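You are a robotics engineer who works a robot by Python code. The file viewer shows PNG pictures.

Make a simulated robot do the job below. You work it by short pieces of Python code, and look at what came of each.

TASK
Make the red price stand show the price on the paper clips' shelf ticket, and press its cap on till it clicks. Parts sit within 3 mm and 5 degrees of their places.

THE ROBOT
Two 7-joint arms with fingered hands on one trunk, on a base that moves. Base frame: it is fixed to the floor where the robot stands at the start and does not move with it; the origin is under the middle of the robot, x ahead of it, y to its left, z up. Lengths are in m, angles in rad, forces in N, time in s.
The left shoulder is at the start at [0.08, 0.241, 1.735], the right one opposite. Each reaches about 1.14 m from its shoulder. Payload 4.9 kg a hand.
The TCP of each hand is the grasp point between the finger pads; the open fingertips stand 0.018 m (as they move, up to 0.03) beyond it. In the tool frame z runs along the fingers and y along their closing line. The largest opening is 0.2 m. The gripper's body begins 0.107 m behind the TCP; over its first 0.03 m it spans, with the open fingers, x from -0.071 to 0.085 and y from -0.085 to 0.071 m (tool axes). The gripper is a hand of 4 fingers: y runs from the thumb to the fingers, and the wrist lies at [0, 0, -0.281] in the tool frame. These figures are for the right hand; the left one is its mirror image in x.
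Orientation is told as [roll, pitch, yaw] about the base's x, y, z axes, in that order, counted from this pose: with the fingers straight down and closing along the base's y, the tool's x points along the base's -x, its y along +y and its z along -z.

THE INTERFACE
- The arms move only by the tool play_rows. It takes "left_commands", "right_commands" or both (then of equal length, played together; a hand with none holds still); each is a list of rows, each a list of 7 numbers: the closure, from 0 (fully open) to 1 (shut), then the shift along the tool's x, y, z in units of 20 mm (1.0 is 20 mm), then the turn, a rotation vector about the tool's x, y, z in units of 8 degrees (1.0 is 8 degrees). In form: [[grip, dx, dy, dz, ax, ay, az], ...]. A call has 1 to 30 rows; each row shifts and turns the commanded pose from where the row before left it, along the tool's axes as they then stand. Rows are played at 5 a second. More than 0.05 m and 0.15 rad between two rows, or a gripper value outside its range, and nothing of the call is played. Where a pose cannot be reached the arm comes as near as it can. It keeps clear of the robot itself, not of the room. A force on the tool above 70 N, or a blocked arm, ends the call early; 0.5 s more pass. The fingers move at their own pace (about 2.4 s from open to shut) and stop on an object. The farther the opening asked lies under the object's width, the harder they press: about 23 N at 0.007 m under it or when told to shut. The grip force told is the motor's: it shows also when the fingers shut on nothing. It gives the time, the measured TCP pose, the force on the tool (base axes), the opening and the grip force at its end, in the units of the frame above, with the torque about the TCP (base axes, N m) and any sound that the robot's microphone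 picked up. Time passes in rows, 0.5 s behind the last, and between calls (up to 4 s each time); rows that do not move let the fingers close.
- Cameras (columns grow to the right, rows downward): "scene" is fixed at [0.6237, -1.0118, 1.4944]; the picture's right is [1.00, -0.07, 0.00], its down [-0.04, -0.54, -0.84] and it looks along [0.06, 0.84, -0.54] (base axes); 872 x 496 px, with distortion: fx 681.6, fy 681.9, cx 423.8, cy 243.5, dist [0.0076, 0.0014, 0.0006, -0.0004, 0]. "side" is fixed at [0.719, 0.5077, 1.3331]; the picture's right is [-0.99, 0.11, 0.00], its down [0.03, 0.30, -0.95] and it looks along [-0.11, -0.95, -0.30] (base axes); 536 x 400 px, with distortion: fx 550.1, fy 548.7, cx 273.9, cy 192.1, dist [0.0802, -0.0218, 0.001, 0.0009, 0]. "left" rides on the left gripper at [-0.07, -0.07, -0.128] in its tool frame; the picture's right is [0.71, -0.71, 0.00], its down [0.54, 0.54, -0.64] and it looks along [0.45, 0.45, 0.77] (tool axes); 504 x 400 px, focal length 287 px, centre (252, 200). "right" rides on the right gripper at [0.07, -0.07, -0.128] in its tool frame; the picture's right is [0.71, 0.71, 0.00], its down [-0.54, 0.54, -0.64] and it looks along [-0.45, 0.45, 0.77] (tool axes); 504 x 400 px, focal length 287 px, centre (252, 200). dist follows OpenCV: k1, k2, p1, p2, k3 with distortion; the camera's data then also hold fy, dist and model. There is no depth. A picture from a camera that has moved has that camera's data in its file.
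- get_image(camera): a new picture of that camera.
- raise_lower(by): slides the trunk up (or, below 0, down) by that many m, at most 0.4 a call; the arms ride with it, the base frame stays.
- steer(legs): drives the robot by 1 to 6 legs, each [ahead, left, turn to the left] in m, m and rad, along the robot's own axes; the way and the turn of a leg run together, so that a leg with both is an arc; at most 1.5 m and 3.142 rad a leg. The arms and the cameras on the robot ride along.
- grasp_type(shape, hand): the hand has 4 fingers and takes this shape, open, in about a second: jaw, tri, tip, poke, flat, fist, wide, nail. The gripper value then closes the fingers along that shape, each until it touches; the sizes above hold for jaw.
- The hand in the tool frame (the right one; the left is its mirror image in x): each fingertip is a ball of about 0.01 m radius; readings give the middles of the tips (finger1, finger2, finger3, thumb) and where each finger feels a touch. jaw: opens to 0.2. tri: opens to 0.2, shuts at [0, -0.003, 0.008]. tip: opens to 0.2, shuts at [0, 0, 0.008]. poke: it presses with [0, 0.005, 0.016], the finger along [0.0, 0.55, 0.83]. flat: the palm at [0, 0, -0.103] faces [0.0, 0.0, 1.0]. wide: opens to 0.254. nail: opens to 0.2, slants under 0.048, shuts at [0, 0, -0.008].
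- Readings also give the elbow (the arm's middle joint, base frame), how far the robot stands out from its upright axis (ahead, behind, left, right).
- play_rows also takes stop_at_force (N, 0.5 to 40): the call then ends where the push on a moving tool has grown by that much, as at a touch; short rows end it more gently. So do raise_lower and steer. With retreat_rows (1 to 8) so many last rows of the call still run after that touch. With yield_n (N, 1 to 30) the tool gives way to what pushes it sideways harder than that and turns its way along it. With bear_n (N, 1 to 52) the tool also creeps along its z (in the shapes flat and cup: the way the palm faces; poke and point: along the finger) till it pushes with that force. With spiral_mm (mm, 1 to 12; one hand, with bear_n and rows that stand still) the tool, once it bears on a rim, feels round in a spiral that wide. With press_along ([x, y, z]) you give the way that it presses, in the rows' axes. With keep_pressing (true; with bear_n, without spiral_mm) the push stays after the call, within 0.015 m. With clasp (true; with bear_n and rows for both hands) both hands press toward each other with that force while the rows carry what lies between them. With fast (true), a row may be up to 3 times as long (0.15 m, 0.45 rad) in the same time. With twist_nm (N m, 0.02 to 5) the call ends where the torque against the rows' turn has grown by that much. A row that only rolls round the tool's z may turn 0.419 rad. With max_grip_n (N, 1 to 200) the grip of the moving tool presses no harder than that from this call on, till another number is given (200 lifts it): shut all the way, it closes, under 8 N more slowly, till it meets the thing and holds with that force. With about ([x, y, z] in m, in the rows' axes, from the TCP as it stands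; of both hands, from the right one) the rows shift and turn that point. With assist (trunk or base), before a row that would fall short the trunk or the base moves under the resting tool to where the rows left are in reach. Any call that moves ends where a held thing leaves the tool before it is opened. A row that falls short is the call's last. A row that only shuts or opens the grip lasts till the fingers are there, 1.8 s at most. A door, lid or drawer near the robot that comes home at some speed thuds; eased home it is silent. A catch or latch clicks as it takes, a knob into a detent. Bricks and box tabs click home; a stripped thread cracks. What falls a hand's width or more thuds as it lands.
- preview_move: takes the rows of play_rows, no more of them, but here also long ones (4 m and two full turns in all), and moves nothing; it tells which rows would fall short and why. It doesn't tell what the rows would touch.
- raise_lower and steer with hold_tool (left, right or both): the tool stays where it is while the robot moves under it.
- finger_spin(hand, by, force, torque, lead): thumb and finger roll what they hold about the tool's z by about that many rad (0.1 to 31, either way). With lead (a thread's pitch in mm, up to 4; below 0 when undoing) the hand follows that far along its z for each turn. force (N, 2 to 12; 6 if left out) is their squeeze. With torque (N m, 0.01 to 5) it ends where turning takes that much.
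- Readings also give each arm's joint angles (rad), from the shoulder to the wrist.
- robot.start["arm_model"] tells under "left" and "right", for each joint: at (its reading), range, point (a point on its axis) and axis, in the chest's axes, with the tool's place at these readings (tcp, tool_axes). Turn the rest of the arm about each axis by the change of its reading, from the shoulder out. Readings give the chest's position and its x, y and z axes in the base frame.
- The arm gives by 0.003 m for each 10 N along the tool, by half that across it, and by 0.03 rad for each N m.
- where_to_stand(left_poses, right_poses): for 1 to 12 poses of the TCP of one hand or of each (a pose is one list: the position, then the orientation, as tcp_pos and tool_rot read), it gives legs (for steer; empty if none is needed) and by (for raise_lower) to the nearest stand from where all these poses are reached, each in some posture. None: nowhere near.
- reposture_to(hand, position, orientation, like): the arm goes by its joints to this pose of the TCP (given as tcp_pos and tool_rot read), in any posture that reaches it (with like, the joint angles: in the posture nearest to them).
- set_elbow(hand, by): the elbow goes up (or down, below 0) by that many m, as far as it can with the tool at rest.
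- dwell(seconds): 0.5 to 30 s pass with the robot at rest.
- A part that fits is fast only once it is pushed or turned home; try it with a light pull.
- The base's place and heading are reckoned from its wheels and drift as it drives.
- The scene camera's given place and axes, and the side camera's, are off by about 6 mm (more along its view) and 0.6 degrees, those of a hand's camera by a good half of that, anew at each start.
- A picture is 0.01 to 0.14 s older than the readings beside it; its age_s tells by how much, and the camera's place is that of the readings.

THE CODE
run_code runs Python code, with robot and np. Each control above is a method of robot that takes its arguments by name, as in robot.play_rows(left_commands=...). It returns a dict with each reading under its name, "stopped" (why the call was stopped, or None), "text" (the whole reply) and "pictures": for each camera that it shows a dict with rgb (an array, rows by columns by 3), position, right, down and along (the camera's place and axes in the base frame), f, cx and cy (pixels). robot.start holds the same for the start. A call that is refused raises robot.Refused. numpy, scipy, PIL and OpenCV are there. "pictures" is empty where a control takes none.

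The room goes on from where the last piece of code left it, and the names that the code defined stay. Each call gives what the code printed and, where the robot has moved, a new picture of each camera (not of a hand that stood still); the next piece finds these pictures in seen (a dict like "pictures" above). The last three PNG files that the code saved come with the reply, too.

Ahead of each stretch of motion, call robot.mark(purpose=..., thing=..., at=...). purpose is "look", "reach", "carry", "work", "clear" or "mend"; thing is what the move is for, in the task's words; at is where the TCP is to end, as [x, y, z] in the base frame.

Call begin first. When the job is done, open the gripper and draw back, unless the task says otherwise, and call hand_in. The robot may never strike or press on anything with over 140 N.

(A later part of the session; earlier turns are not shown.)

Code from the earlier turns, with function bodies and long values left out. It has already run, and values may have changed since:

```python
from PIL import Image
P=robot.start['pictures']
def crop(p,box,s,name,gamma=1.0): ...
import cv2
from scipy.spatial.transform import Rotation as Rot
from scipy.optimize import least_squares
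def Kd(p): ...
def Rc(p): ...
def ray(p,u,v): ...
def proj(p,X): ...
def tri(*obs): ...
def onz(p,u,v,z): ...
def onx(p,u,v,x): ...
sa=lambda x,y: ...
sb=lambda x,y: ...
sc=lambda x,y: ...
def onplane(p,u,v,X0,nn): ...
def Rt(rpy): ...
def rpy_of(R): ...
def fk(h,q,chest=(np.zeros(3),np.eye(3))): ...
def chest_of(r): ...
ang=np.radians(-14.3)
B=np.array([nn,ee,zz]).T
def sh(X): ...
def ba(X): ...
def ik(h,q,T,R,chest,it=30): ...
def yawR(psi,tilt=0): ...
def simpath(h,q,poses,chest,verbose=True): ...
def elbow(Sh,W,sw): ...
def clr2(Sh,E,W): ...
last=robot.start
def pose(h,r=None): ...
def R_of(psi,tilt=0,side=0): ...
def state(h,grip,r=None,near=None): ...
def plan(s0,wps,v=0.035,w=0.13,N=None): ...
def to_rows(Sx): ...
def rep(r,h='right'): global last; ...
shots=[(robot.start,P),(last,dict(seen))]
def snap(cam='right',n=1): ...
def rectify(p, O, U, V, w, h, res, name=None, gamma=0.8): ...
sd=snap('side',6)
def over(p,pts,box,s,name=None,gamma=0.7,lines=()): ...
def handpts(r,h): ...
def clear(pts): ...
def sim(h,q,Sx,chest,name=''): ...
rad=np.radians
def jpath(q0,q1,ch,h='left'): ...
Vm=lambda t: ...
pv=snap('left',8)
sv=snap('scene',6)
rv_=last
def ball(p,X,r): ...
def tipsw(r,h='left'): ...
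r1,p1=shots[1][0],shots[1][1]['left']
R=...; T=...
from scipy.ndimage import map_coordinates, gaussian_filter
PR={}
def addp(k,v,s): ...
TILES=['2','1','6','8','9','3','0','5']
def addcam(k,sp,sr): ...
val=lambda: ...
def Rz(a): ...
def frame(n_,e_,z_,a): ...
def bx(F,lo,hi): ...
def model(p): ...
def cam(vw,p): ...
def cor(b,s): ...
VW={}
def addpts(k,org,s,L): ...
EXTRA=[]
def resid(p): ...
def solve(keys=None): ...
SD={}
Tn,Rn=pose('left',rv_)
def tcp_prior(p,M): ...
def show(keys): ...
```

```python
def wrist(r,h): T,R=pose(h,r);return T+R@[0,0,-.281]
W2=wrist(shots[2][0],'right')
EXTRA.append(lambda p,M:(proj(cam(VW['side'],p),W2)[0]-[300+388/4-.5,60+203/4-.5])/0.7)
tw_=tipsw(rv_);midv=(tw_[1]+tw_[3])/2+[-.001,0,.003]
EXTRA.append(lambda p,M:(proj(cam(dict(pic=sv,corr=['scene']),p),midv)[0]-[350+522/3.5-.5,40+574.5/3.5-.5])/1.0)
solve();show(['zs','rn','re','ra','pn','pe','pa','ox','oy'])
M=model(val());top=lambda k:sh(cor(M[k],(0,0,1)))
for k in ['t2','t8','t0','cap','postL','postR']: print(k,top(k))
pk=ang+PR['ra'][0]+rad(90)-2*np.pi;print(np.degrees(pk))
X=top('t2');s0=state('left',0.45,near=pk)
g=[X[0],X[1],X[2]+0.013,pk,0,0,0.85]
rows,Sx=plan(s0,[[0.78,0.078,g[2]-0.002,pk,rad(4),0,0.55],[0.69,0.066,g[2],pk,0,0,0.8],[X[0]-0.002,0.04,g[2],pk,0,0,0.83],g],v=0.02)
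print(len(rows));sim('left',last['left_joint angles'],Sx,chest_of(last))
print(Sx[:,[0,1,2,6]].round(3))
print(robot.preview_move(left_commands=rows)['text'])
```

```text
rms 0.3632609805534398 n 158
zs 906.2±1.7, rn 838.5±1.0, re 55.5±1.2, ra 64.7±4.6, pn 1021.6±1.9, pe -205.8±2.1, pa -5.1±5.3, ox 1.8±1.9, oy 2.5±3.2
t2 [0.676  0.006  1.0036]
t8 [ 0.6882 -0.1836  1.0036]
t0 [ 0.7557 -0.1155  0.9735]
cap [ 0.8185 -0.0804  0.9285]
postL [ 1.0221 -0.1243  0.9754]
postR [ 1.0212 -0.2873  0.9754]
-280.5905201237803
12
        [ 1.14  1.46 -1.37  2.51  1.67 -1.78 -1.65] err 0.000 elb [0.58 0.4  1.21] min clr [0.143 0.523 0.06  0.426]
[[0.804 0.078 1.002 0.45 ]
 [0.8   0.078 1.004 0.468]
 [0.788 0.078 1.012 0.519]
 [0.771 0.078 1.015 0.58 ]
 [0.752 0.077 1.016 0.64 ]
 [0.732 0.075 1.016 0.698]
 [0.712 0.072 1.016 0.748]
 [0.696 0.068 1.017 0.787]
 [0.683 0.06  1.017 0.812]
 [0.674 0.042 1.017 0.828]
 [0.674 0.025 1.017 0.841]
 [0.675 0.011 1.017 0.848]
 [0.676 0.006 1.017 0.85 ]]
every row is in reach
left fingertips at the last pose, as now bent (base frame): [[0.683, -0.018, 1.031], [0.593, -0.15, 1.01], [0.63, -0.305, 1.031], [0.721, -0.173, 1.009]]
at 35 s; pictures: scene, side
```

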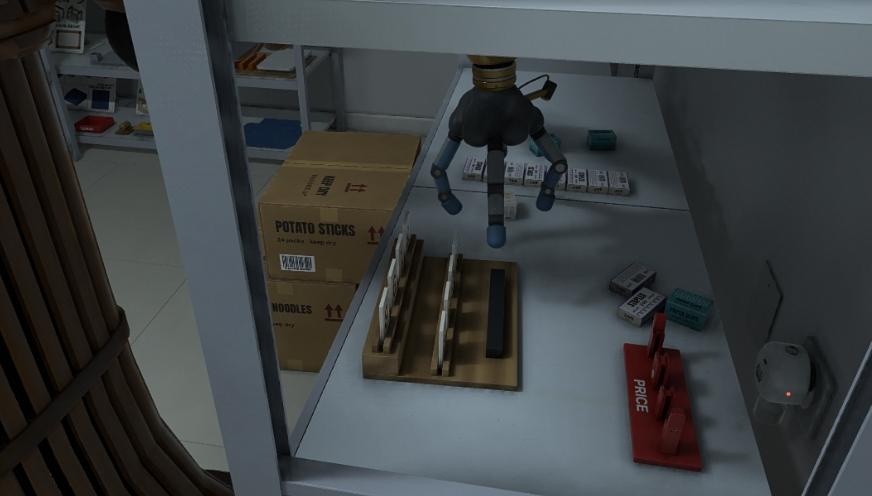

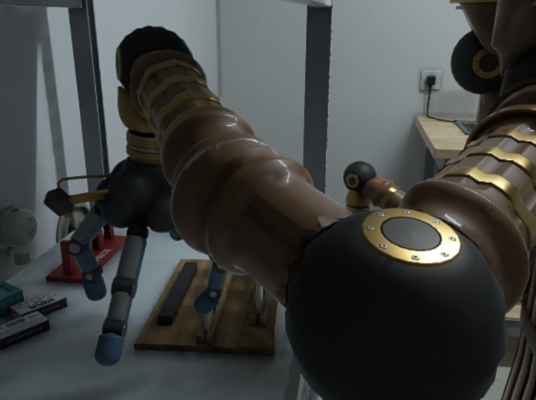

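```python
robot.mark(purpose="reach",thing="digit tile 2",at=list(map(float,ba(X+[0,0,.001]))))
r=robot.play_rows(left_commands=rows);rep(r,'left');print(r['left_fingertips'])
p2=snap('left',6);r2=r
addcam('s2',.0005,rad(.1));VW['v2']=dict(pic=p2,corr=['mount','s2'],pts=[],edges=[])
def boxedges(b,c):
    out=[]
    for ax in range(3):
        o=[i for i in range(3) if i!=ax]
        for s1 in(-1,1):
            for s2 in(-1,1):
                a=np.zeros(3);a[o[0]]=s1;a[o[1]]=s2;e1=a.copy();e2=a.copy();e1[ax]=-1;e2[ax]=1
                m=cor(b,a);vis=[(c['position']-m)@(b[1][:,o[0]]*s1)>0,(c['position']-m)@(b[1][:,o[1]]*s2)>0]
                if any(vis): out.append((e1,e2,not all(vis)))
    return out
def draw(k,box,s,name,keys=None,gamma=0.6,M=None,extra=[]):
    p=val();M=M or model(p);c=cam(VW[k],p)
    L=[np.array([cor(M[b],e1),cor(M[b],e2)]) for b in (keys or M) for e1,e2,_ in boxedges(M[b],c)]
    L=[l for l in L if ((l-c['position'])@c['along']).min()>0.03]
    return over(c,[],box,s,name,gamma,lines=L+extra)
draw('v2',(150,0,450,330),4,'a.png',keys=['t'+t for t in TILES]+['cap','board','step']);
```

```text
t 37.9 stopped None | nez [0.6779 0.0043 1.0174] yaw/tilt/side [79.5 -0.1 -0. ] F [-0.3, -0.2, -0.1] M [0.0, 0.0, 0.02] w 0.0299 gf 0.0
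   q [1.173, 1.592, -1.422, 2.522, 1.703, -1.639, -1.665] elb [0.568 0.403 1.266] sh [0.333 0.022 1.248] clr [0.094 0.523 0.055 0.427]
    left joints allow a turn about the tool's z of : [1.222, -4.712]
[[-0.1463, -0.0003, -0.0126], [-0.0004, 0.0251, 0.0084], [0.1445, -0.0004, -0.0128], [0.0002, -0.025, 0.0077]]
at 38 s; pictures: scene, left, side, a.png
```

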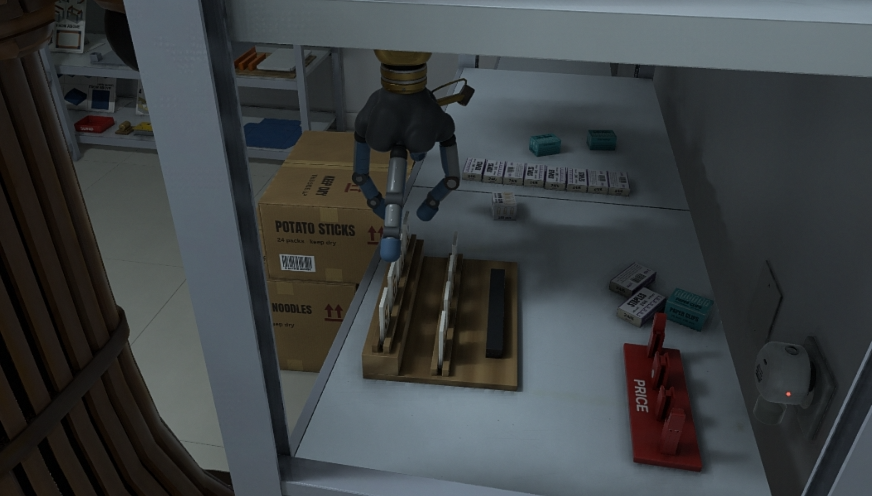

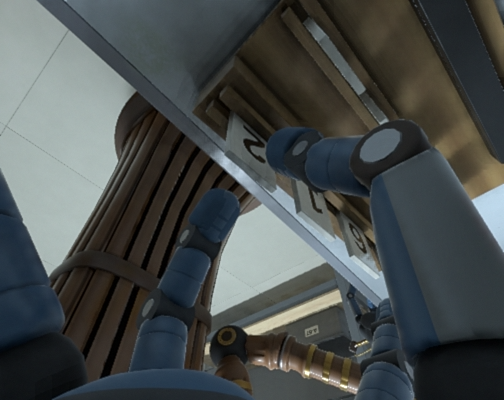

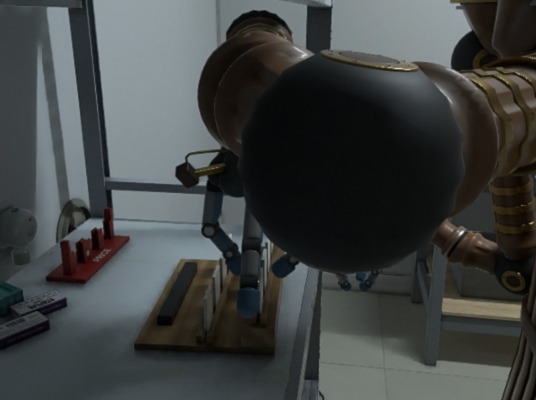

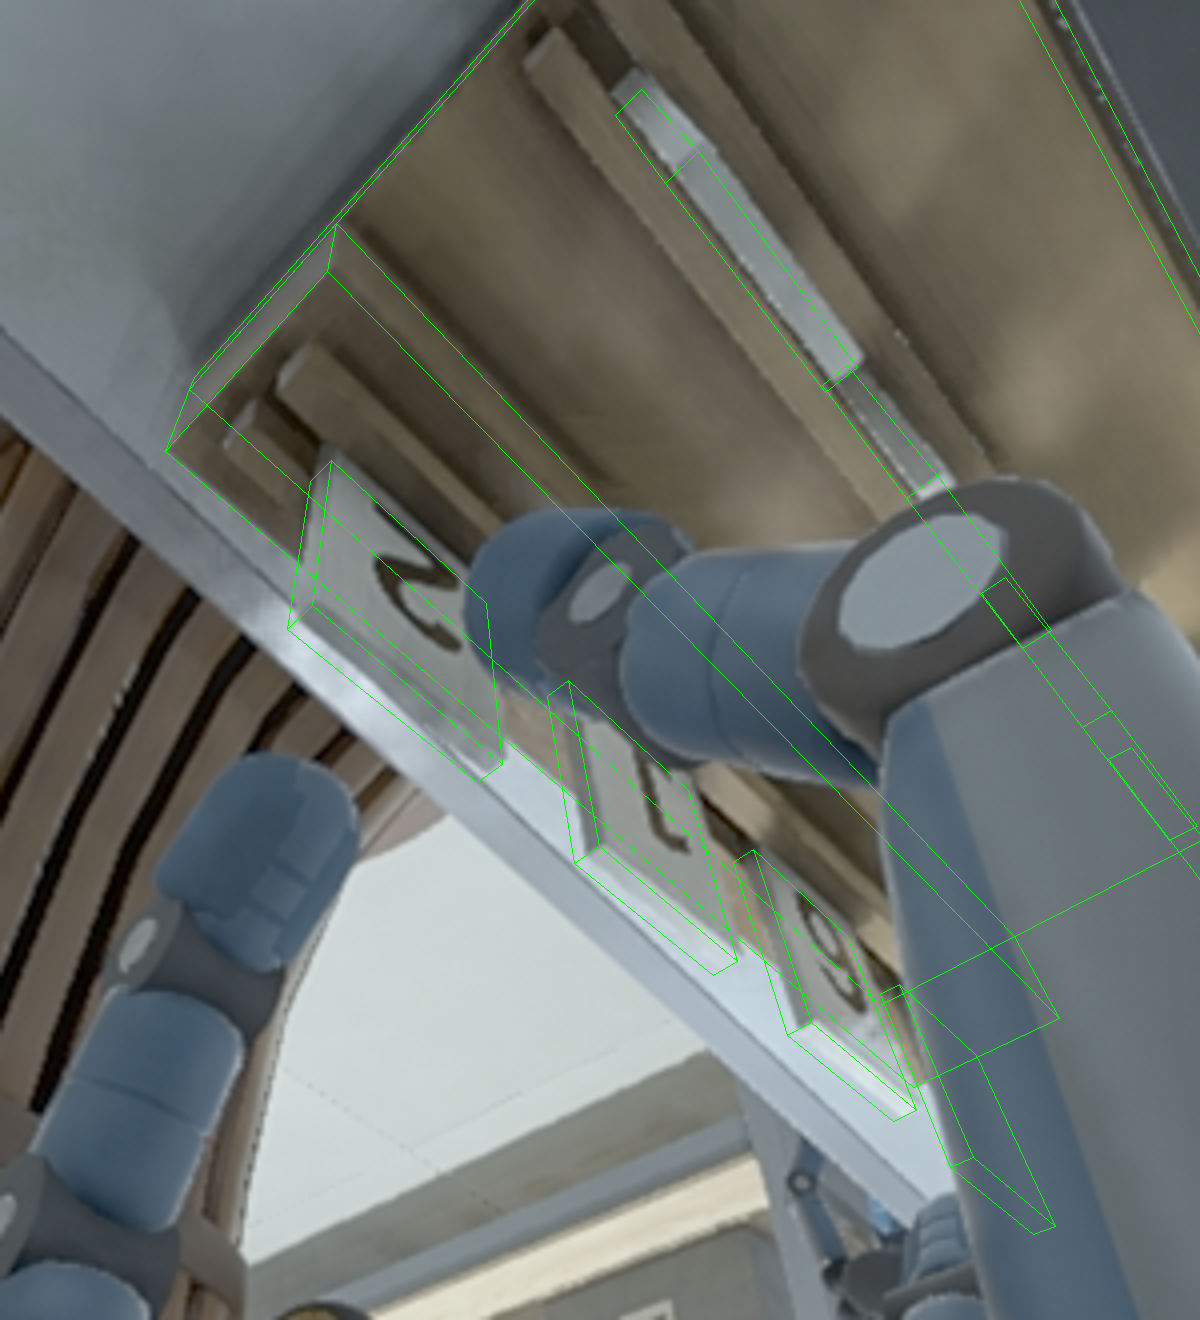

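```python
def occl(M,skip,X,c):
    hit=np.zeros(len(X),bool)
    for k,(o,R,h) in M.items():
        if k==skip: continue
        a=(c-o)@R;b=(X-o)@R;d=b-a;d[np.abs(d)<1e-9]=1e-9
        t1=(-h-a)/d;t2=(h-a)/d;tn=np.minimum(t1,t2).max(1);tf=np.maximum(t1,t2).min(1)
        hit|=(tn<tf)&(tn<0.995)&(tf>0)
    return hit
def measure(k,keys,rng=2.0,thr=3.0):
    p=val();M=model(p);vw=VW[k];c=cam(vw,p);im=np.asarray(vw['pic']['rgb'],float);im=255*(im/255)**0.8
    H,W=im.shape[:2];mask=np.zeros((H,W),np.uint8)
    for pl_ in vw.get('polys',[]): cv2.fillPoly(mask,[np.array(pl_,np.int32)],1)
    mask=cv2.dilate(mask,np.ones((7,7),np.uint8));E=dict(b=[],s=[],uv=[],n=[])
    for b in keys:
        for e1,e2,sil in boxedges(M[b],c):
            if e1[2]==-1 and e2[2]==-1 and (b[0]=='t' or b in('step','postL','postR','div1','div2','held0')): continue
            if b[:3]=='div' and e1[2]==1 and e2[2]==1: continue
            A=np.array([cor(M[b],e1),cor(M[b],e2)])
            if ((A-c['position'])@c['along']).min()<0.03: continue
            uv=proj(c,A);L=np.linalg.norm(uv[1]-uv[0]);ns=int(min(L/6,10))
            if L<7: continue
            ts=(np.arange(ns)+.5)/ns*.8+.1;Ss=e1+ts[:,None]*(e2-e1);X=M[b][0]+(Ss*M[b][2])@M[b][1].T
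            U=proj(c,X);tg=(uv[1]-uv[0])/L;nr=np.array([-tg[1],tg[0]]);oc=occl(M,b,X,c['position'])
            for s_,u,o_ in zip(Ss,U,oc):
                if o_ or not(5<u[0]<W-5 and 5<u[1]<H-5) or mask[int(u[1]),int(u[0])]: continue
                d=np.arange(-rng-.5,rng+.51,.25);Q=u+d[:,None,None]*nr+np.arange(-2,2.1)[None,:,None]*tg
                pr_=np.stack([map_coordinates(im[...,j],[Q[...,1],Q[...,0]],order=1).mean(1) for j in range(3)],1)
                g=np.linalg.norm(pr_[4:]-pr_[:-4],axis=1);i=g.argmax()
                if g[i]<thr*1.7 or i in(0,len(g)-1): continue
                w=np.maximum(g-0.7*g[i],0);w[np.abs(np.arange(len(g))-i)>4]=0;off=(w*d[2:-2]).sum()/w.sum()
                E['b'].append(b);E['s'].append(s_);E['uv'].append(u+off*nr);E['n'].append(nr)
    vw['edges']={a:np.array(b) for a,b in E.items()} if E['b'] else [];return len(E['b'])
RACK=['t'+t for t in TILES]+['cap','board','step'];STAND=['base','postL','postR','div1','div2']
VW['v1']['polys']=[[(160,222),(200,222),(200,255),(170,330),(165,400),(90,400),(120,320)],[(328,70),(504,60),(504,400),(350,400),(375,298),(420,298),(432,160),(328,130)],[(80,370),(260,370),(260,400),(80,400)]]
PINCH=[[(265,128),(400,118),(504,230),(504,400),(355,400),(372,300),(370,198),(300,190),(265,165)],[(195,188),(242,188),(235,240),(212,265),(190,370),(260,400),(80,400),(135,320)],[(0,160),(70,300),(90,400),(0,400)]]
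VW['v2']['polys']=PINCH
VW['scene']['polys']=[[(425,50),(575,50),(575,215),(510,250),(480,250),(425,215)]]
addpts('v2',(150,0),4,[('t9',(1,1,1),708,143),('t9',(1,-1,1),863,355),('t9',(-1,-1,1),836,380),('t2',(1,1,1),316,597),('t2',(1,-1,1),503,757),('t1',(1,1,1),603,843),('t1',(1,-1,1),738,955),('t6',(1,1,1),812,1017)])
solve()
for it in range(2):
    print([measure('v1',RACK,1.5),measure('v2',RACK,1.5),measure('scene',RACK+STAND[:3],1.25),measure('side',RACK+STAND[:3],1.25)]);solve()
show(['zs','rn','re','ra','rt','sH','tw','tt','th','pitch','cL','cW','cH','pn','pe','pa','pt','eH','eL','eW','ev']+[f'mount_{a}{i}' for a in 'tr' for i in range(3)]+[f's2_t{i}' for i in range(3)])
M=model(val())
for k in ['t2','t6','t8','t0','cap','postL','postR']: print(k,top(k))
T,R=pose('left');print('tcp',sh(T),'by cam',sh(p2['position']-R@[-.0695,-.0695,-.1285]))
draw('v2',(200,0,420,300),4,'a.png',keys=RACK);
```

```text
rms 0.37364551752446035 n 174
[287, 157, 259, 245]
rms 0.39262414684397906 n 1122
[294, 172, 271, 255]
rms 0.4031112289982969 n 1166
zs 904.9±1.4, rn 838.2±0.9, re 55.0±1.0, ra 64.6±3.3, rt 8.2±0.3, sH 30.2±0.2, tw 39.3±0.2, tt 4.9±0.1, th 60.0±0.3, pitch 63.7±0.3, cL 176.8±0.8, cW 20.5±0.1, cH 15.4±0.2, pn 1020.8±1.5, pe -205.2±1.6, pa -3.5±3.6, pt 8.2±0.3, eH 61.6±0.4, eL 6.2±0.9, eW 13.8±0.3, ev 81.6±0.5, mount_t0 -0.0±0.8, mount_t1 -1.3±0.7, mount_t2 4.0±1.3, mount_r0 4.1±1.9, mount_r1 2.3±2.5, mount_r2 1.3±2.8, s2_t0 -0.4±0.4, s2_t1 0.4±0.4, s2_t2 0.0±0.4
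t2 [0.6762 0.0062 1.0034]
t6 [ 0.6842 -0.121   1.0034]
t8 [ 0.6881 -0.1846  1.0034]
t0 [ 0.7554 -0.1163  0.9731]
cap [ 0.8178 -0.0808  0.9286]
postL [ 1.0211 -0.1236  0.9748]
postR [ 1.0205 -0.2868  0.9748]
tcp [0.6779 0.0043 1.0174] by cam [0.6772 0.0053 1.017 ]
at 38 s; pictures: a.png
```

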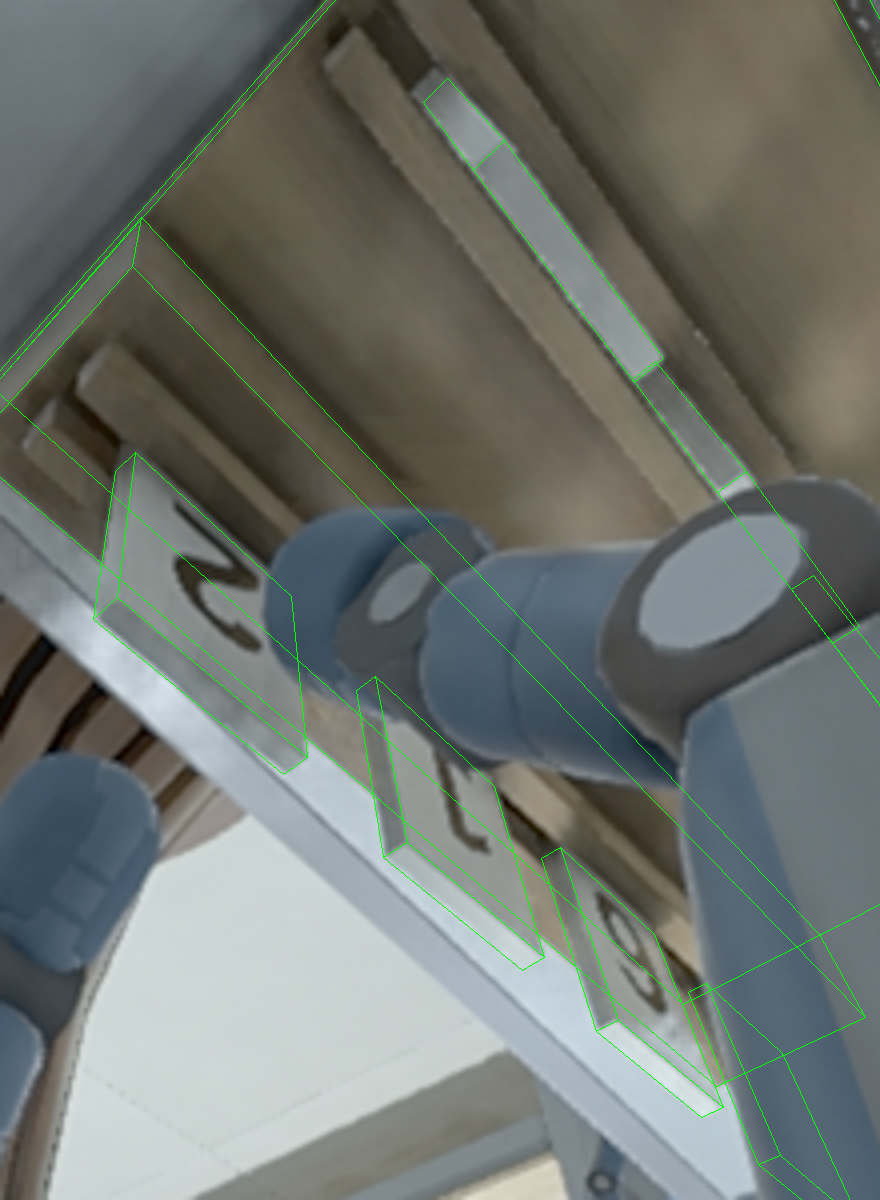

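```python
r=robot.raise_lower(by=-0.13,hold_tool='left');rep(r,'right');rep(r,'left')
def goto(wps,grip0,v=0.03,w=0.13,N=None,tail=[],verbose=True,**kw):
    s0=state('left',grip0,near=wps[0][3]);rows,Sx=plan(s0,wps,v,w,N)
    r=robot.play_rows(left_commands=rows+tail,**kw)
    if verbose: rep(r,'left')
    else:
        global last;last=r
    return r
```

```text
t 40.6 stopped None | nez [ 0.5305 -0.6613  0.5407] yaw/tilt/side [-47.6   0.4  -0.3] F [-0.5, 0.1, -0.9] M [-0.02, -0.01, 0.03] w 0.0409 gf 0.1
   q [0.087, -0.358, 0.463, 2.318, 0.171, -1.979, -1.497] elb [ 0.189 -0.463  0.689] sh [ 0.307 -0.458  1.122] clr [0.377 0.305 0.56  0.189]
t 40.6 stopped None | nez [0.6757 0.0059 1.0188] yaw/tilt/side [79.5 -0.1 -0. ] F [-0.9, 0.6, 0.1] M [-0.01, 0.07, -0.01] w 0.0306 gf 0.1
   q [1.164, 1.74, -1.112, 2.417, 2.03, -1.733, -1.689] elb [0.563 0.394 1.216] sh [0.333 0.023 1.121] clr [0.141 0.523 0.057 0.428]
at 41 s; pictures: scene, right, side
```

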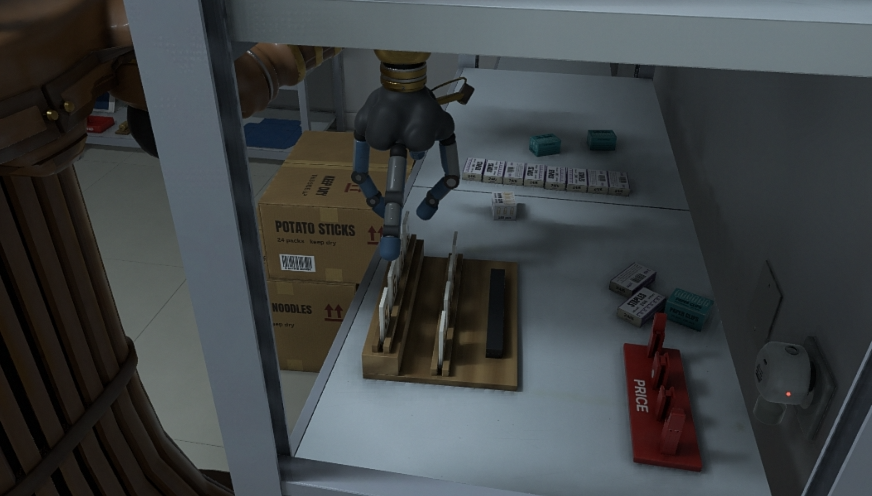

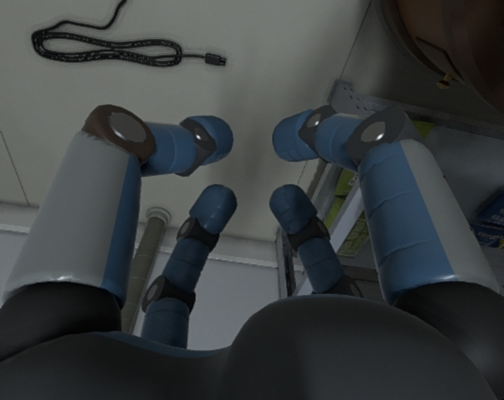

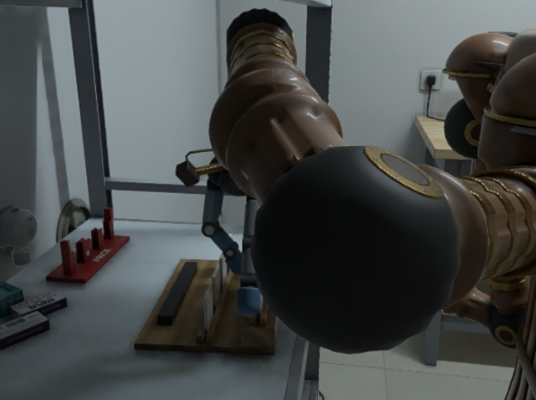

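```python
X=top('t2')
r=goto([[X[0],X[1],X[2]-0.0003,pk,0,0,0.92]],0.85,N=4,stop_at_force=3.0,max_grip_n=14)
if r['stopped'] is None:
    r=robot.play_rows(left_commands=[[1,0,0,0,0,0,0]],max_grip_n=14);rep(r,'left');print(r['left_fingertips'])
    g2=r;pg2=snap('left',4)
    if 0.001<r['left_grip_width']<0.007:
        robot.mark(purpose="carry",thing="digit tile 2",at=list(map(float,ba([1.021,-0.148,0.973]))))
        r=robot.play_rows(left_commands=[[1,0,0,-0.2,0,0,0],[1,0,0,-0.35,0,0,0],[1,0,0,-0.2,0,0,0]]);rep(r,'left');print(r['left_fingertips'])
        ph=snap('left',6);rh=r
        crop(pg2,(200,90,340,230),6,'a.png',0.6);crop(ph,(200,90,340,230),6,'b.png',0.6)
```

```text
t 42.0 stopped None | nez [0.6773 0.0061 1.0029] yaw/tilt/side [79.5 -0.2 -0. ] F [0.4, -0.4, -0.1] M [-0.01, 0.01, 0.0] w 0.0173 gf 0.0
   q [1.175, 1.745, -1.155, 2.433, 2.002, -1.698, -1.695] elb [0.56  0.395 1.214] sh [0.333 0.023 1.121] clr [0.142 0.524 0.07  0.429]
    left joints allow a turn about the tool's z of : [1.396, -4.887]
t 43.2 stopped None | nez [0.6774 0.0062 1.0029] yaw/tilt/side [79.5 -0.1 -0. ] F [-0.5, 0.4, -0.4] M [-0.02, -0.03, 0.01] w 0.0 gf 14.3
   q [1.175, 1.745, -1.155, 2.433, 2.002, -1.698, -1.695] elb [0.56  0.395 1.214] sh [0.333 0.023 1.121] clr [0.142 0.524 0.07  0.429]
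    left_mean force : [-0.04, 0.01, 0.45]
    left_touch : [None, [0.0001, 0.0027, 0.0078], None, [-0.0007, -0.0026, 0.0082]]
    right_mean force : [-0.12, 0.23, -0.04]
    left joints allow a turn about the tool's z of : [1.396, -4.887]
[[-0.1418, 0.0004, -0.0102], [-0.0003, 0.0102, 0.0079], [0.1389, -0.0002, -0.0072], [-0.0004, -0.009, 0.0076]]
at 43 s; pictures: scene, left, side
```

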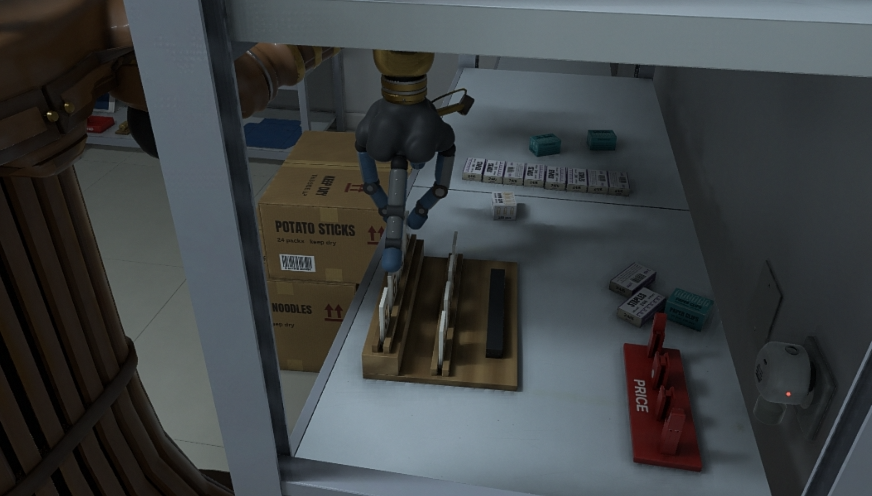

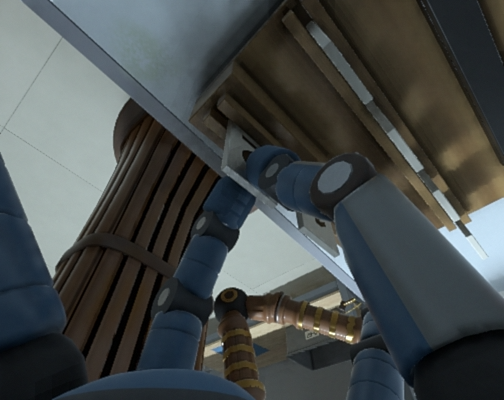

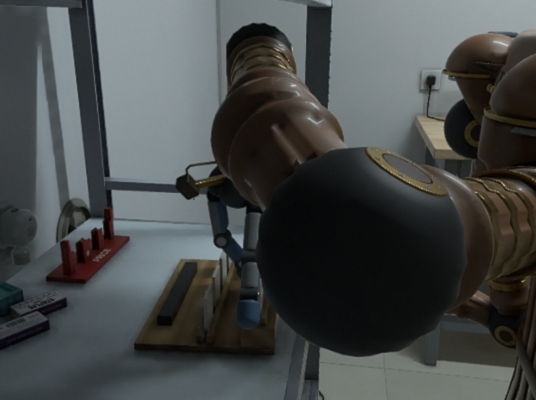

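```python
robot.mark(purpose="carry",thing="digit tile 2",at=list(map(float,ba([1.021,-0.148,0.973]))))
r=robot.play_rows(left_commands=[[1,0,0,-0.2,0,0,0],[1,0,0,-0.35,0,0,0],[1,0,0,-0.2,0,0,0]]);rep(r,'left');print(r['left_fingertips'])
ph=snap('left',6);rh=r
Ia=over(pg2,[],(200,90,340,230),5,None,0.6);Ib=over(ph,[],(200,90,340,230),5,None,0.6)
Image.fromarray(np.hstack([np.array(Ia),np.array(Ib)])).save('a.png')
crop(snap('scene',4),(360,170,470,360),6,'b.png',0.55)
```

```text
t 44.3 stopped None | nez [0.6766 0.005  1.017 ] yaw/tilt/side [79.5 -0.  -0.1] F [-0.2, 0.1, -0.1] M [-0.01, 0.01, -0.02] w 0.0 gf 14.1
   q [1.176, 1.766, -1.124, 2.419, 2.035, -1.705, -1.702] elb [0.556 0.395 1.225] sh [0.333 0.023 1.12 ] clr [0.134 0.524 0.057 0.428]
    left_touch : [None, [-0.0002, 0.0025, 0.0078], None, [0.0004, -0.0025, 0.0086]]
    left joints allow a turn about the tool's z of : [1.396, -4.887]
[[-0.1169, -0.0002, 0.0056], [-0.0003, 0.0102, 0.0079], [0.1211, -0.0001, 0.0053], [-0.0004, -0.009, 0.0076]]
at 44 s; pictures: scene, left, side, a.png, b.png
```

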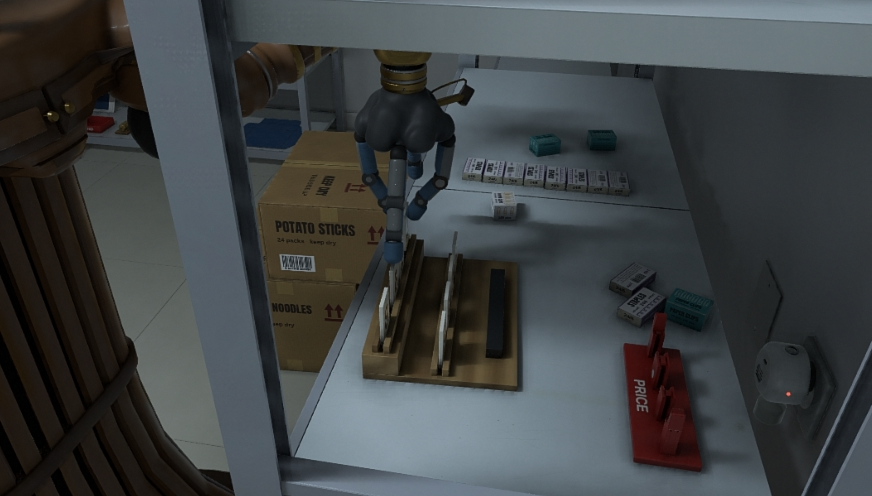

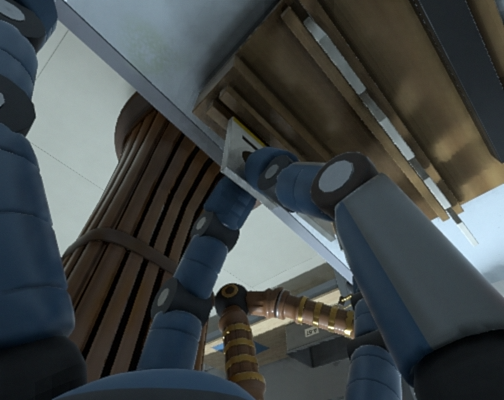

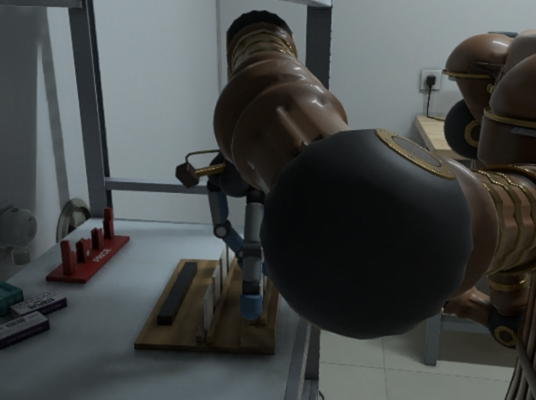

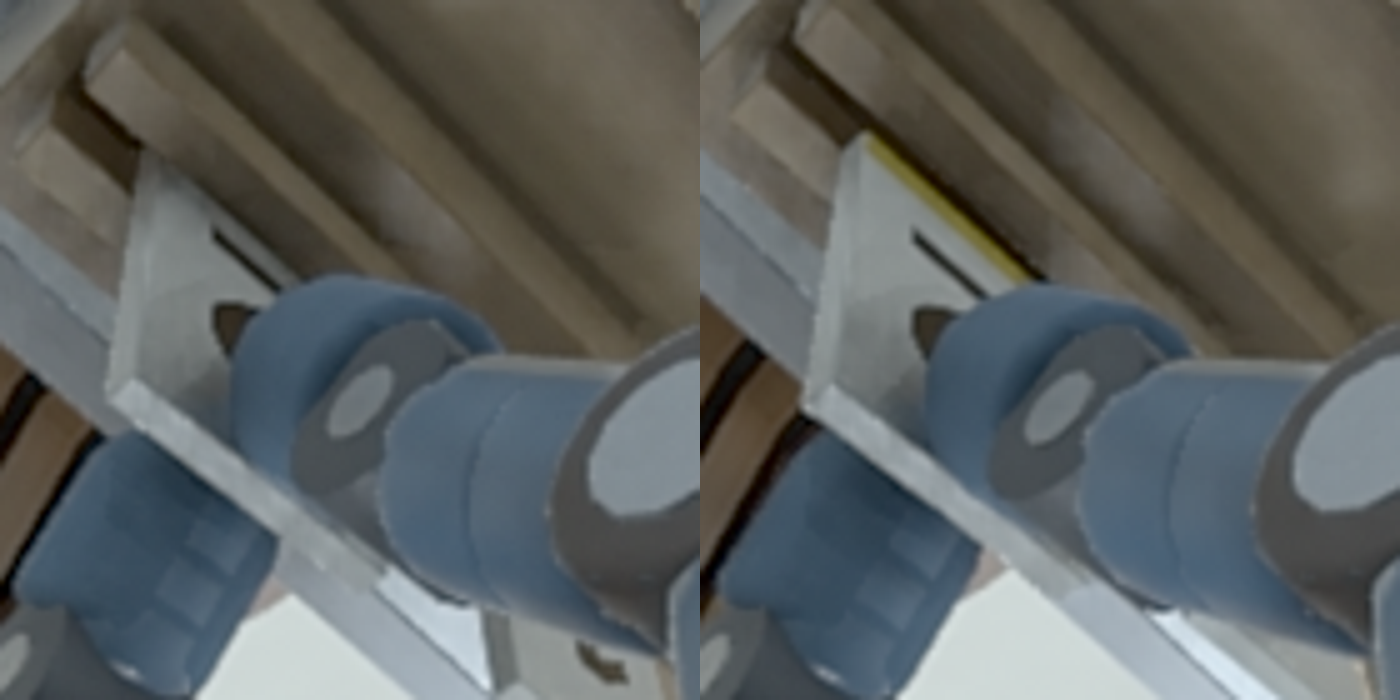

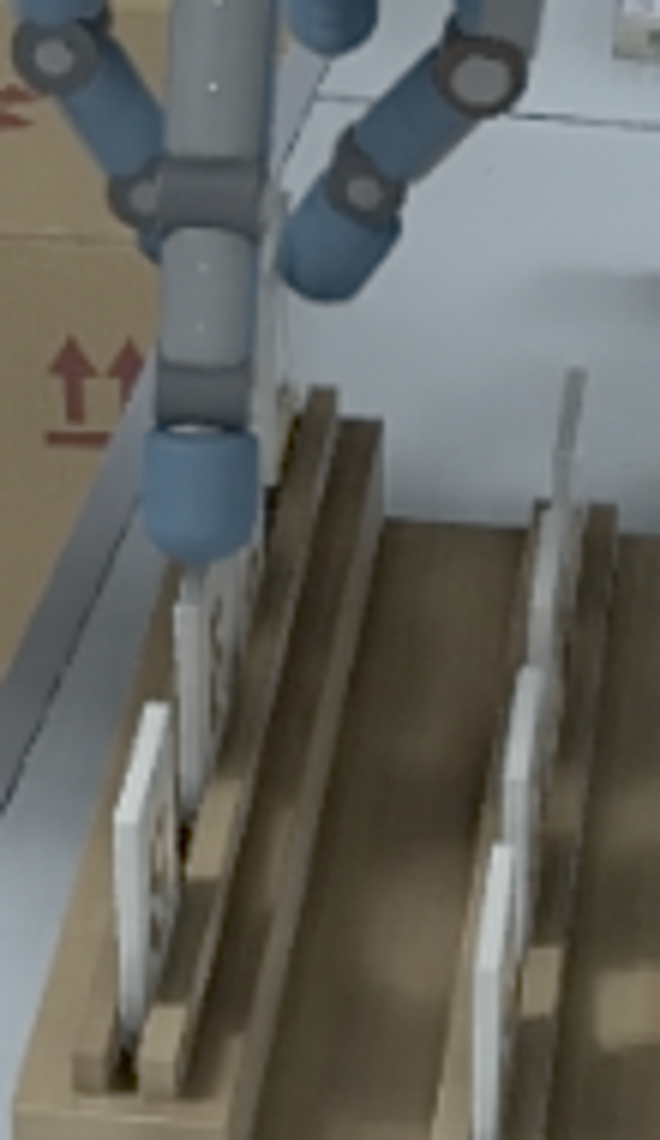

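```python
r=robot.get_image(camera='left');print(r['text'])
t=robot.preview_move(left_commands=[[1,0,0,0,0,0,0]]);print(t['text'])
for k in t:
    if 'fingertips' in k: print(sh(np.array(t[k])))
pn=snap('left',4)
Ia=over(ph,[],(0,0,504,400),1.4,None,0.6);Ib=over(pn,[],(0,0,504,400),1.4,None,0.6)
Image.fromarray(np.hstack([np.array(Ia),np.array(Ib)])).save('a.png')
```

```text
taken
every row is in reach
left fingertips at the last pose, as now bent (base frame): [[0.679, -0.047, 1.012], [0.647, -0.16, 1.01], [0.635, -0.281, 1.012], [0.666, -0.164, 1.01]]
[[ 0.6696  0.1222  1.012 ]
 [ 0.6665  0.0048  1.01  ]
 [ 0.6847 -0.1154  1.012 ]
 [ 0.6859  0.0056  1.01  ]]
at 44 s; pictures: scene, side, a.png
```

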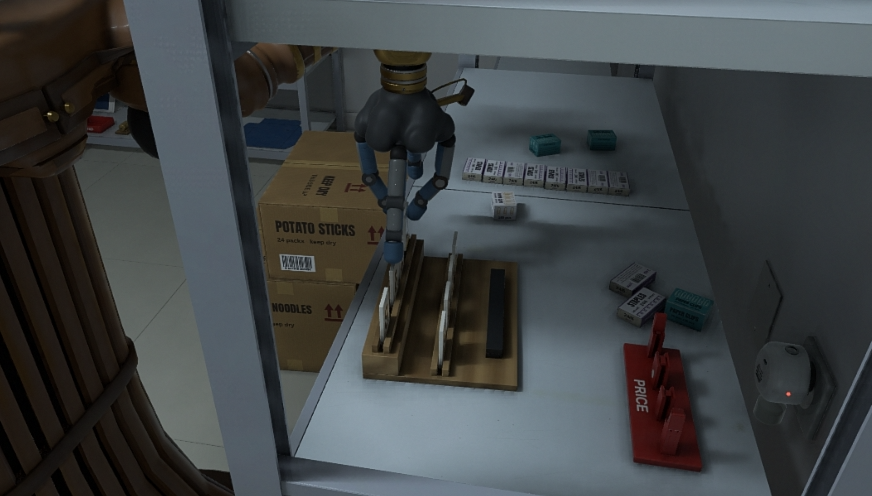

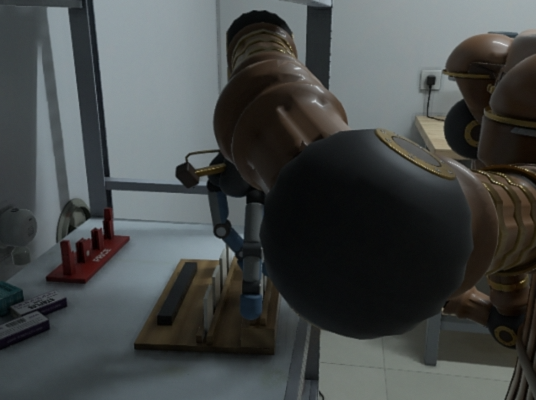

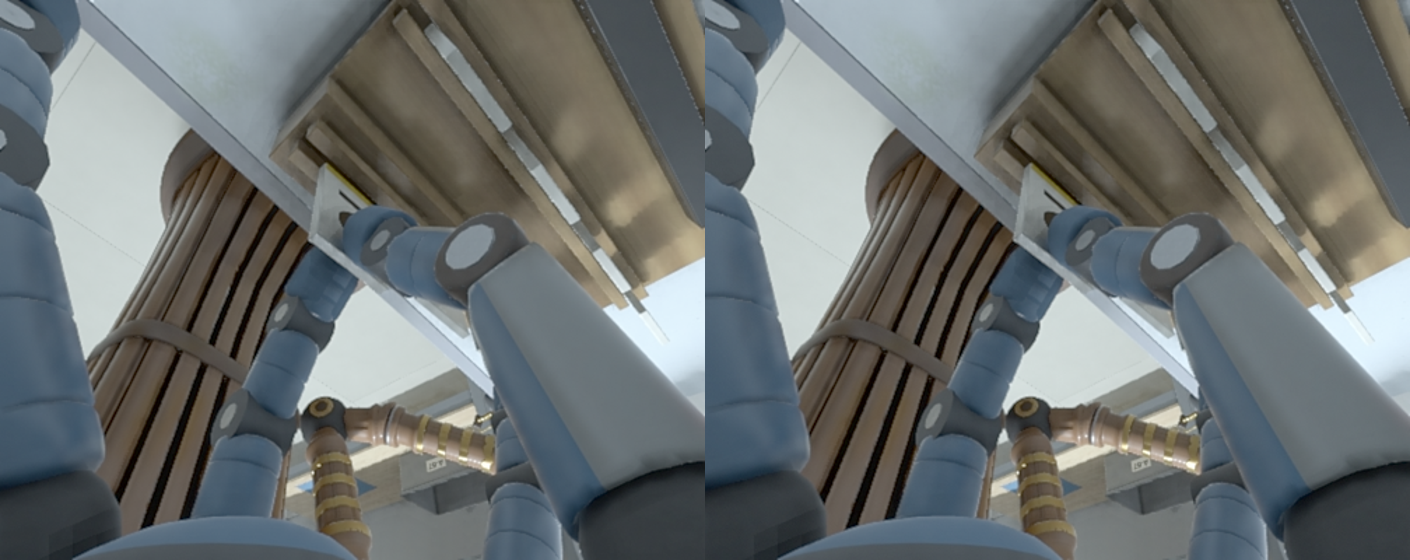

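```python
pl_=ang+PR['pa'][0]-rad(90)
def tile_clear(Sx,others):
    M=model(val());best=(9,None)
    f=lambda s:np.array([Sx[i]+(Sx[i+1]-Sx[i])*a for i in range(len(Sx)-1) for a in (0,.33,.66)])
    for s in f(0)[3:]:
        R=R_of(*s[3:6]);G=np.array([[x,0,z] for x in np.linspace(-.02,.02,9) for z in (.0595,.04,.02)])@R.T+ba(s[:3])
        for k in others:
            o,Rb,h=M[k];d=np.linalg.norm(np.maximum(np.abs((G-o)@Rb)-h,0),axis=1).min()-.0025
            if d<best[0]: best=(round(d,4),k,s[:3].round(3))
    return best
s0=state('left',1,near=pk)
yw=lambda f:pk+(pl_-pk)*f
wps=[[0.682,0.012,1.025,pk,0,0,1],[0.712,0.05,1.027,yw(.1),0,0,1],[0.75,0.066,1.027,yw(.22),0,0,1],[0.80,0.052,1.027,yw(.38),0,0,1],[0.92,-0.08,1.027,yw(.82),0,0,1],[0.99,-0.148,1.025,yw(.98),0,0,1],[1.021,-0.153,1.022,pl_,0,0,1]]
rows,Sx=plan(s0,wps,v=0.022,w=0.145);print(len(rows))
print(tile_clear(Sx,['t1','t9','t3']),tile_clear(Sx,['postL','div1']))
sim('left',last['left_joint angles'],Sx,chest_of(last))
t=robot.preview_move(left_commands=rows)['text'];print(t)
```

```text
32
(np.float64(0.011), 't9', array([0.726, 0.058, 1.027])) (np.float64(0.0034), 'postL', array([ 1.012, -0.152,  1.023]))
        [ 0.42  2.07 -1.85  1.31  2.12 -1.47  0.83] err 0.000 elb [0.72 0.13 1.32] min clr [0.005 0.501 0.005 0.412]
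Traceback (most recent call last):
  File "code33", line 18, in <module>
    t=robot.preview_move(left_commands=rows)['text'];print(t)
      ~~~~~~~~~~~~~~~~~~^^^^^^^^^^^^^^^^^^^^
Refused: the rows must be a list of 1 to 30 entries
at 44 s; pictures: none, as the robot has not moved
```

```python
q=np.array(last['left_joint angles']);ch=chest_of(last);ez=[]
for s in Sx[1:]:
    q,e_=ik('left',q,ba(s[:3]),R_of(*s[3:6]),ch);pts=fk('left',q,ch)[2];ez.append(sh(pts[3]))
ez=np.array(ez);print(ez[::3].round(3).tolist())
k=int(np.argmax(ez[:,2]>1.272));print(k,Sx[k].round(3))
t=robot.preview_move(left_commands=rows[:k])['text'];print(t)
if t.startswith('every'):
    r=robot.play_rows(left_commands=rows[:k]);rep(r,'left');print(r['left_fingertips'],'sim elbow',ez[k-1])
```

```text
[[0.558, 0.397, 1.225], [0.529, 0.412, 1.23], [0.521, 0.411, 1.246], [0.536, 0.395, 1.268], [0.558, 0.373, 1.29], [0.584, 0.342, 1.311], [0.613, 0.304, 1.33], [0.642, 0.261, 1.343], [0.668, 0.216, 1.348], [0.695, 0.167, 1.343], [0.716, 0.133, 1.326]]
10 [ 0.778  0.061  1.027 -3.949  0.     0.     1.   ]
every row is in reach
left fingertips at the last pose, as now bent (base frame): [[0.689, -0.049, 1.022], [0.762, -0.14, 1.02], [0.853, -0.221, 1.023], [0.776, -0.127, 1.02]]
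t 46.8 stopped None | nez [0.7785 0.0616 1.0291] yaw/tilt/side [133.7  -0.4   0.2] F [0.4, 0.9, 0.8] M [0.0, 0.03, 0.01] w 0.0 gf 14.1
   q [1.23, 1.892, -1.283, 2.152, 1.997, -1.628, -1.096] elb [0.531 0.396 1.27 ] sh [0.333 0.023 1.119] clr [0.109 0.523 0.056 0.493]
    left joints allow a turn about the tool's z of : [1.92, -4.189]
    heard : thud
[[-0.1162, -0.0001, 0.0056], [0.0, 0.0062, 0.0061], [0.116, -0.0007, 0.007], [-0.0005, -0.0073, 0.0071]] sim elbow [0.536  0.3951 1.2681]
at 47 s; pictures: scene, left, side
```

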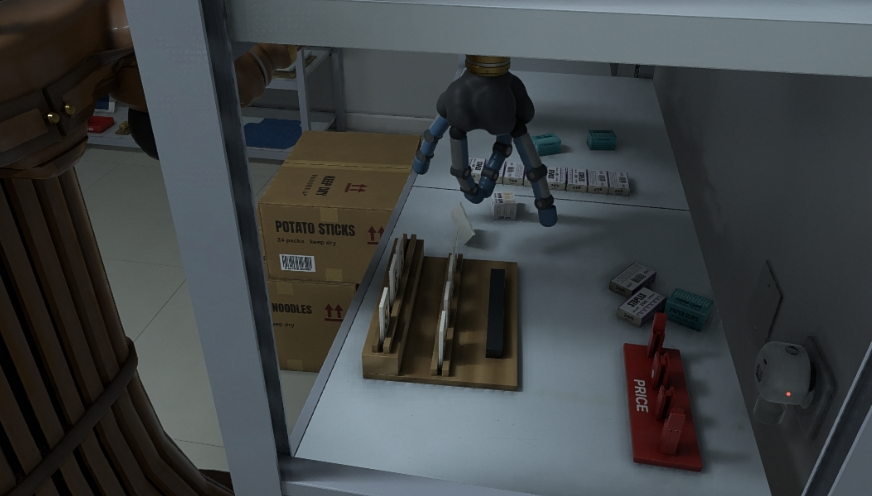

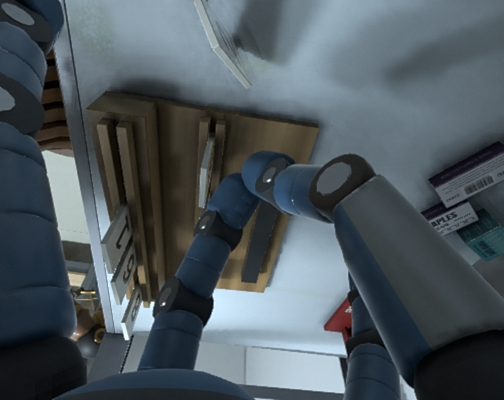

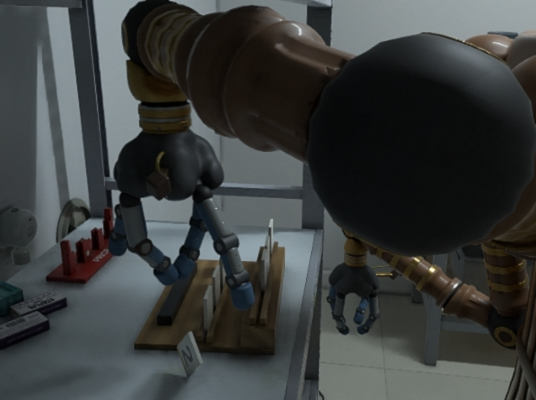

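```python
fall=dict(seen);rfall=last
print(last['text'])
a=snap('scene',1);print(a['age_s'])
r=robot.dwell(seconds=0.5);rep(r,'left');print(r['left_fingertips'])
pf=snap('left',4);sf=snap('scene',4);df=snap('side',4)
crop(pf,(0,0,504,400),2.2,'a.png',0.6);crop(sf,(380,130,600,320),5,'b.png',0.55);crop(df,(100,240,300,400),5,'c.png',0.55)
```

```text
time: 46.8
left_tcp_pos: [0.7696, -0.1326, 1.0291]
left_tool_rot: [0.001, -0.007, 2.334]
left_contact_force: [0.4, 0.9, 0.8]
left_moment: [0.0, 0.03, 0.01]
left_grip_width: 0.0
left_gripper_force: 14.1
left_shape: tip
left_fingertips: [[-0.1162, -0.0001, 0.0056], [0.0, 0.0062, 0.0061], [0.116, -0.0007, 0.007], [-0.0005, -0.0073, 0.0071]]
left_joint angles: [1.23, 1.892, -1.283, 2.152, 1.997, -1.628, -1.096]
left_elbow: [0.6127, 0.2529, 1.2698]
right_tcp_pos: [0.3506, -0.7718, 0.5404]
right_tool_rot: [-0.001, -0.009, -0.831]
right_contact_force: [0.0, 0.8, 0.2]
right_moment: [-0.02, 0.0, -0.01]
right_grip_width: 0.0409
right_gripper_force: 0.1
right_shape: jaw
right_fingertips: [[0.0296, -0.0002, 0.0083], [0.0007, 0.0293, 0.0075], [-0.0287, -0.0002, 0.0081], [0.0005, -0.0294, 0.0076]]
right_joint angles: [0.087, -0.356, 0.464, 2.323, 0.171, -1.986, -1.497]
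right_elbow: [0.0659, -0.4957, 0.686]
left joints allow a turn about the tool's z of: [1.92, -4.189]
trunk travel left (down, up): [-0.138, 0.702]
robot x, y, heading: [0.1807, -0.2714, -0.303]
stands out: [0.636, 0.3, 0.71, 0.507]
chest position: [0.1839, -0.2698, 1.1198]
chest axes: [[0.9545, -0.2983, -0.0022], [0.2983, 0.9545, -0.0007], [0.0023, 0.0, 1.0]]
heard: thud
0.109
t 48.1 stopped None | nez [0.7784 0.0617 1.0289] yaw/tilt/side [133.4  -0.2   0.1] F [-0.3, -0.1, 1.2] M [-0.01, 0.01, -0.04] w 0.0 gf 13.6
   q [1.23, 1.89, -1.281, 2.154, 1.995, -1.627, -1.098] elb [0.531 0.396 1.27 ] sh [0.333 0.023 1.119] clr [0.11  0.523 0.057 0.493]
    left_mean force : [-0.05, -0.22, -0.15]
    right_mean force : [0.22, 0.13, -0.17]
[[-0.1162, -0.0001, 0.0056], [0.0, 0.0062, 0.0061], [0.1159, 0.0003, 0.0059], [-0.0005, -0.0073, 0.0071]]
at 48 s; pictures: scene, side, a.png, b.png, c.png
```

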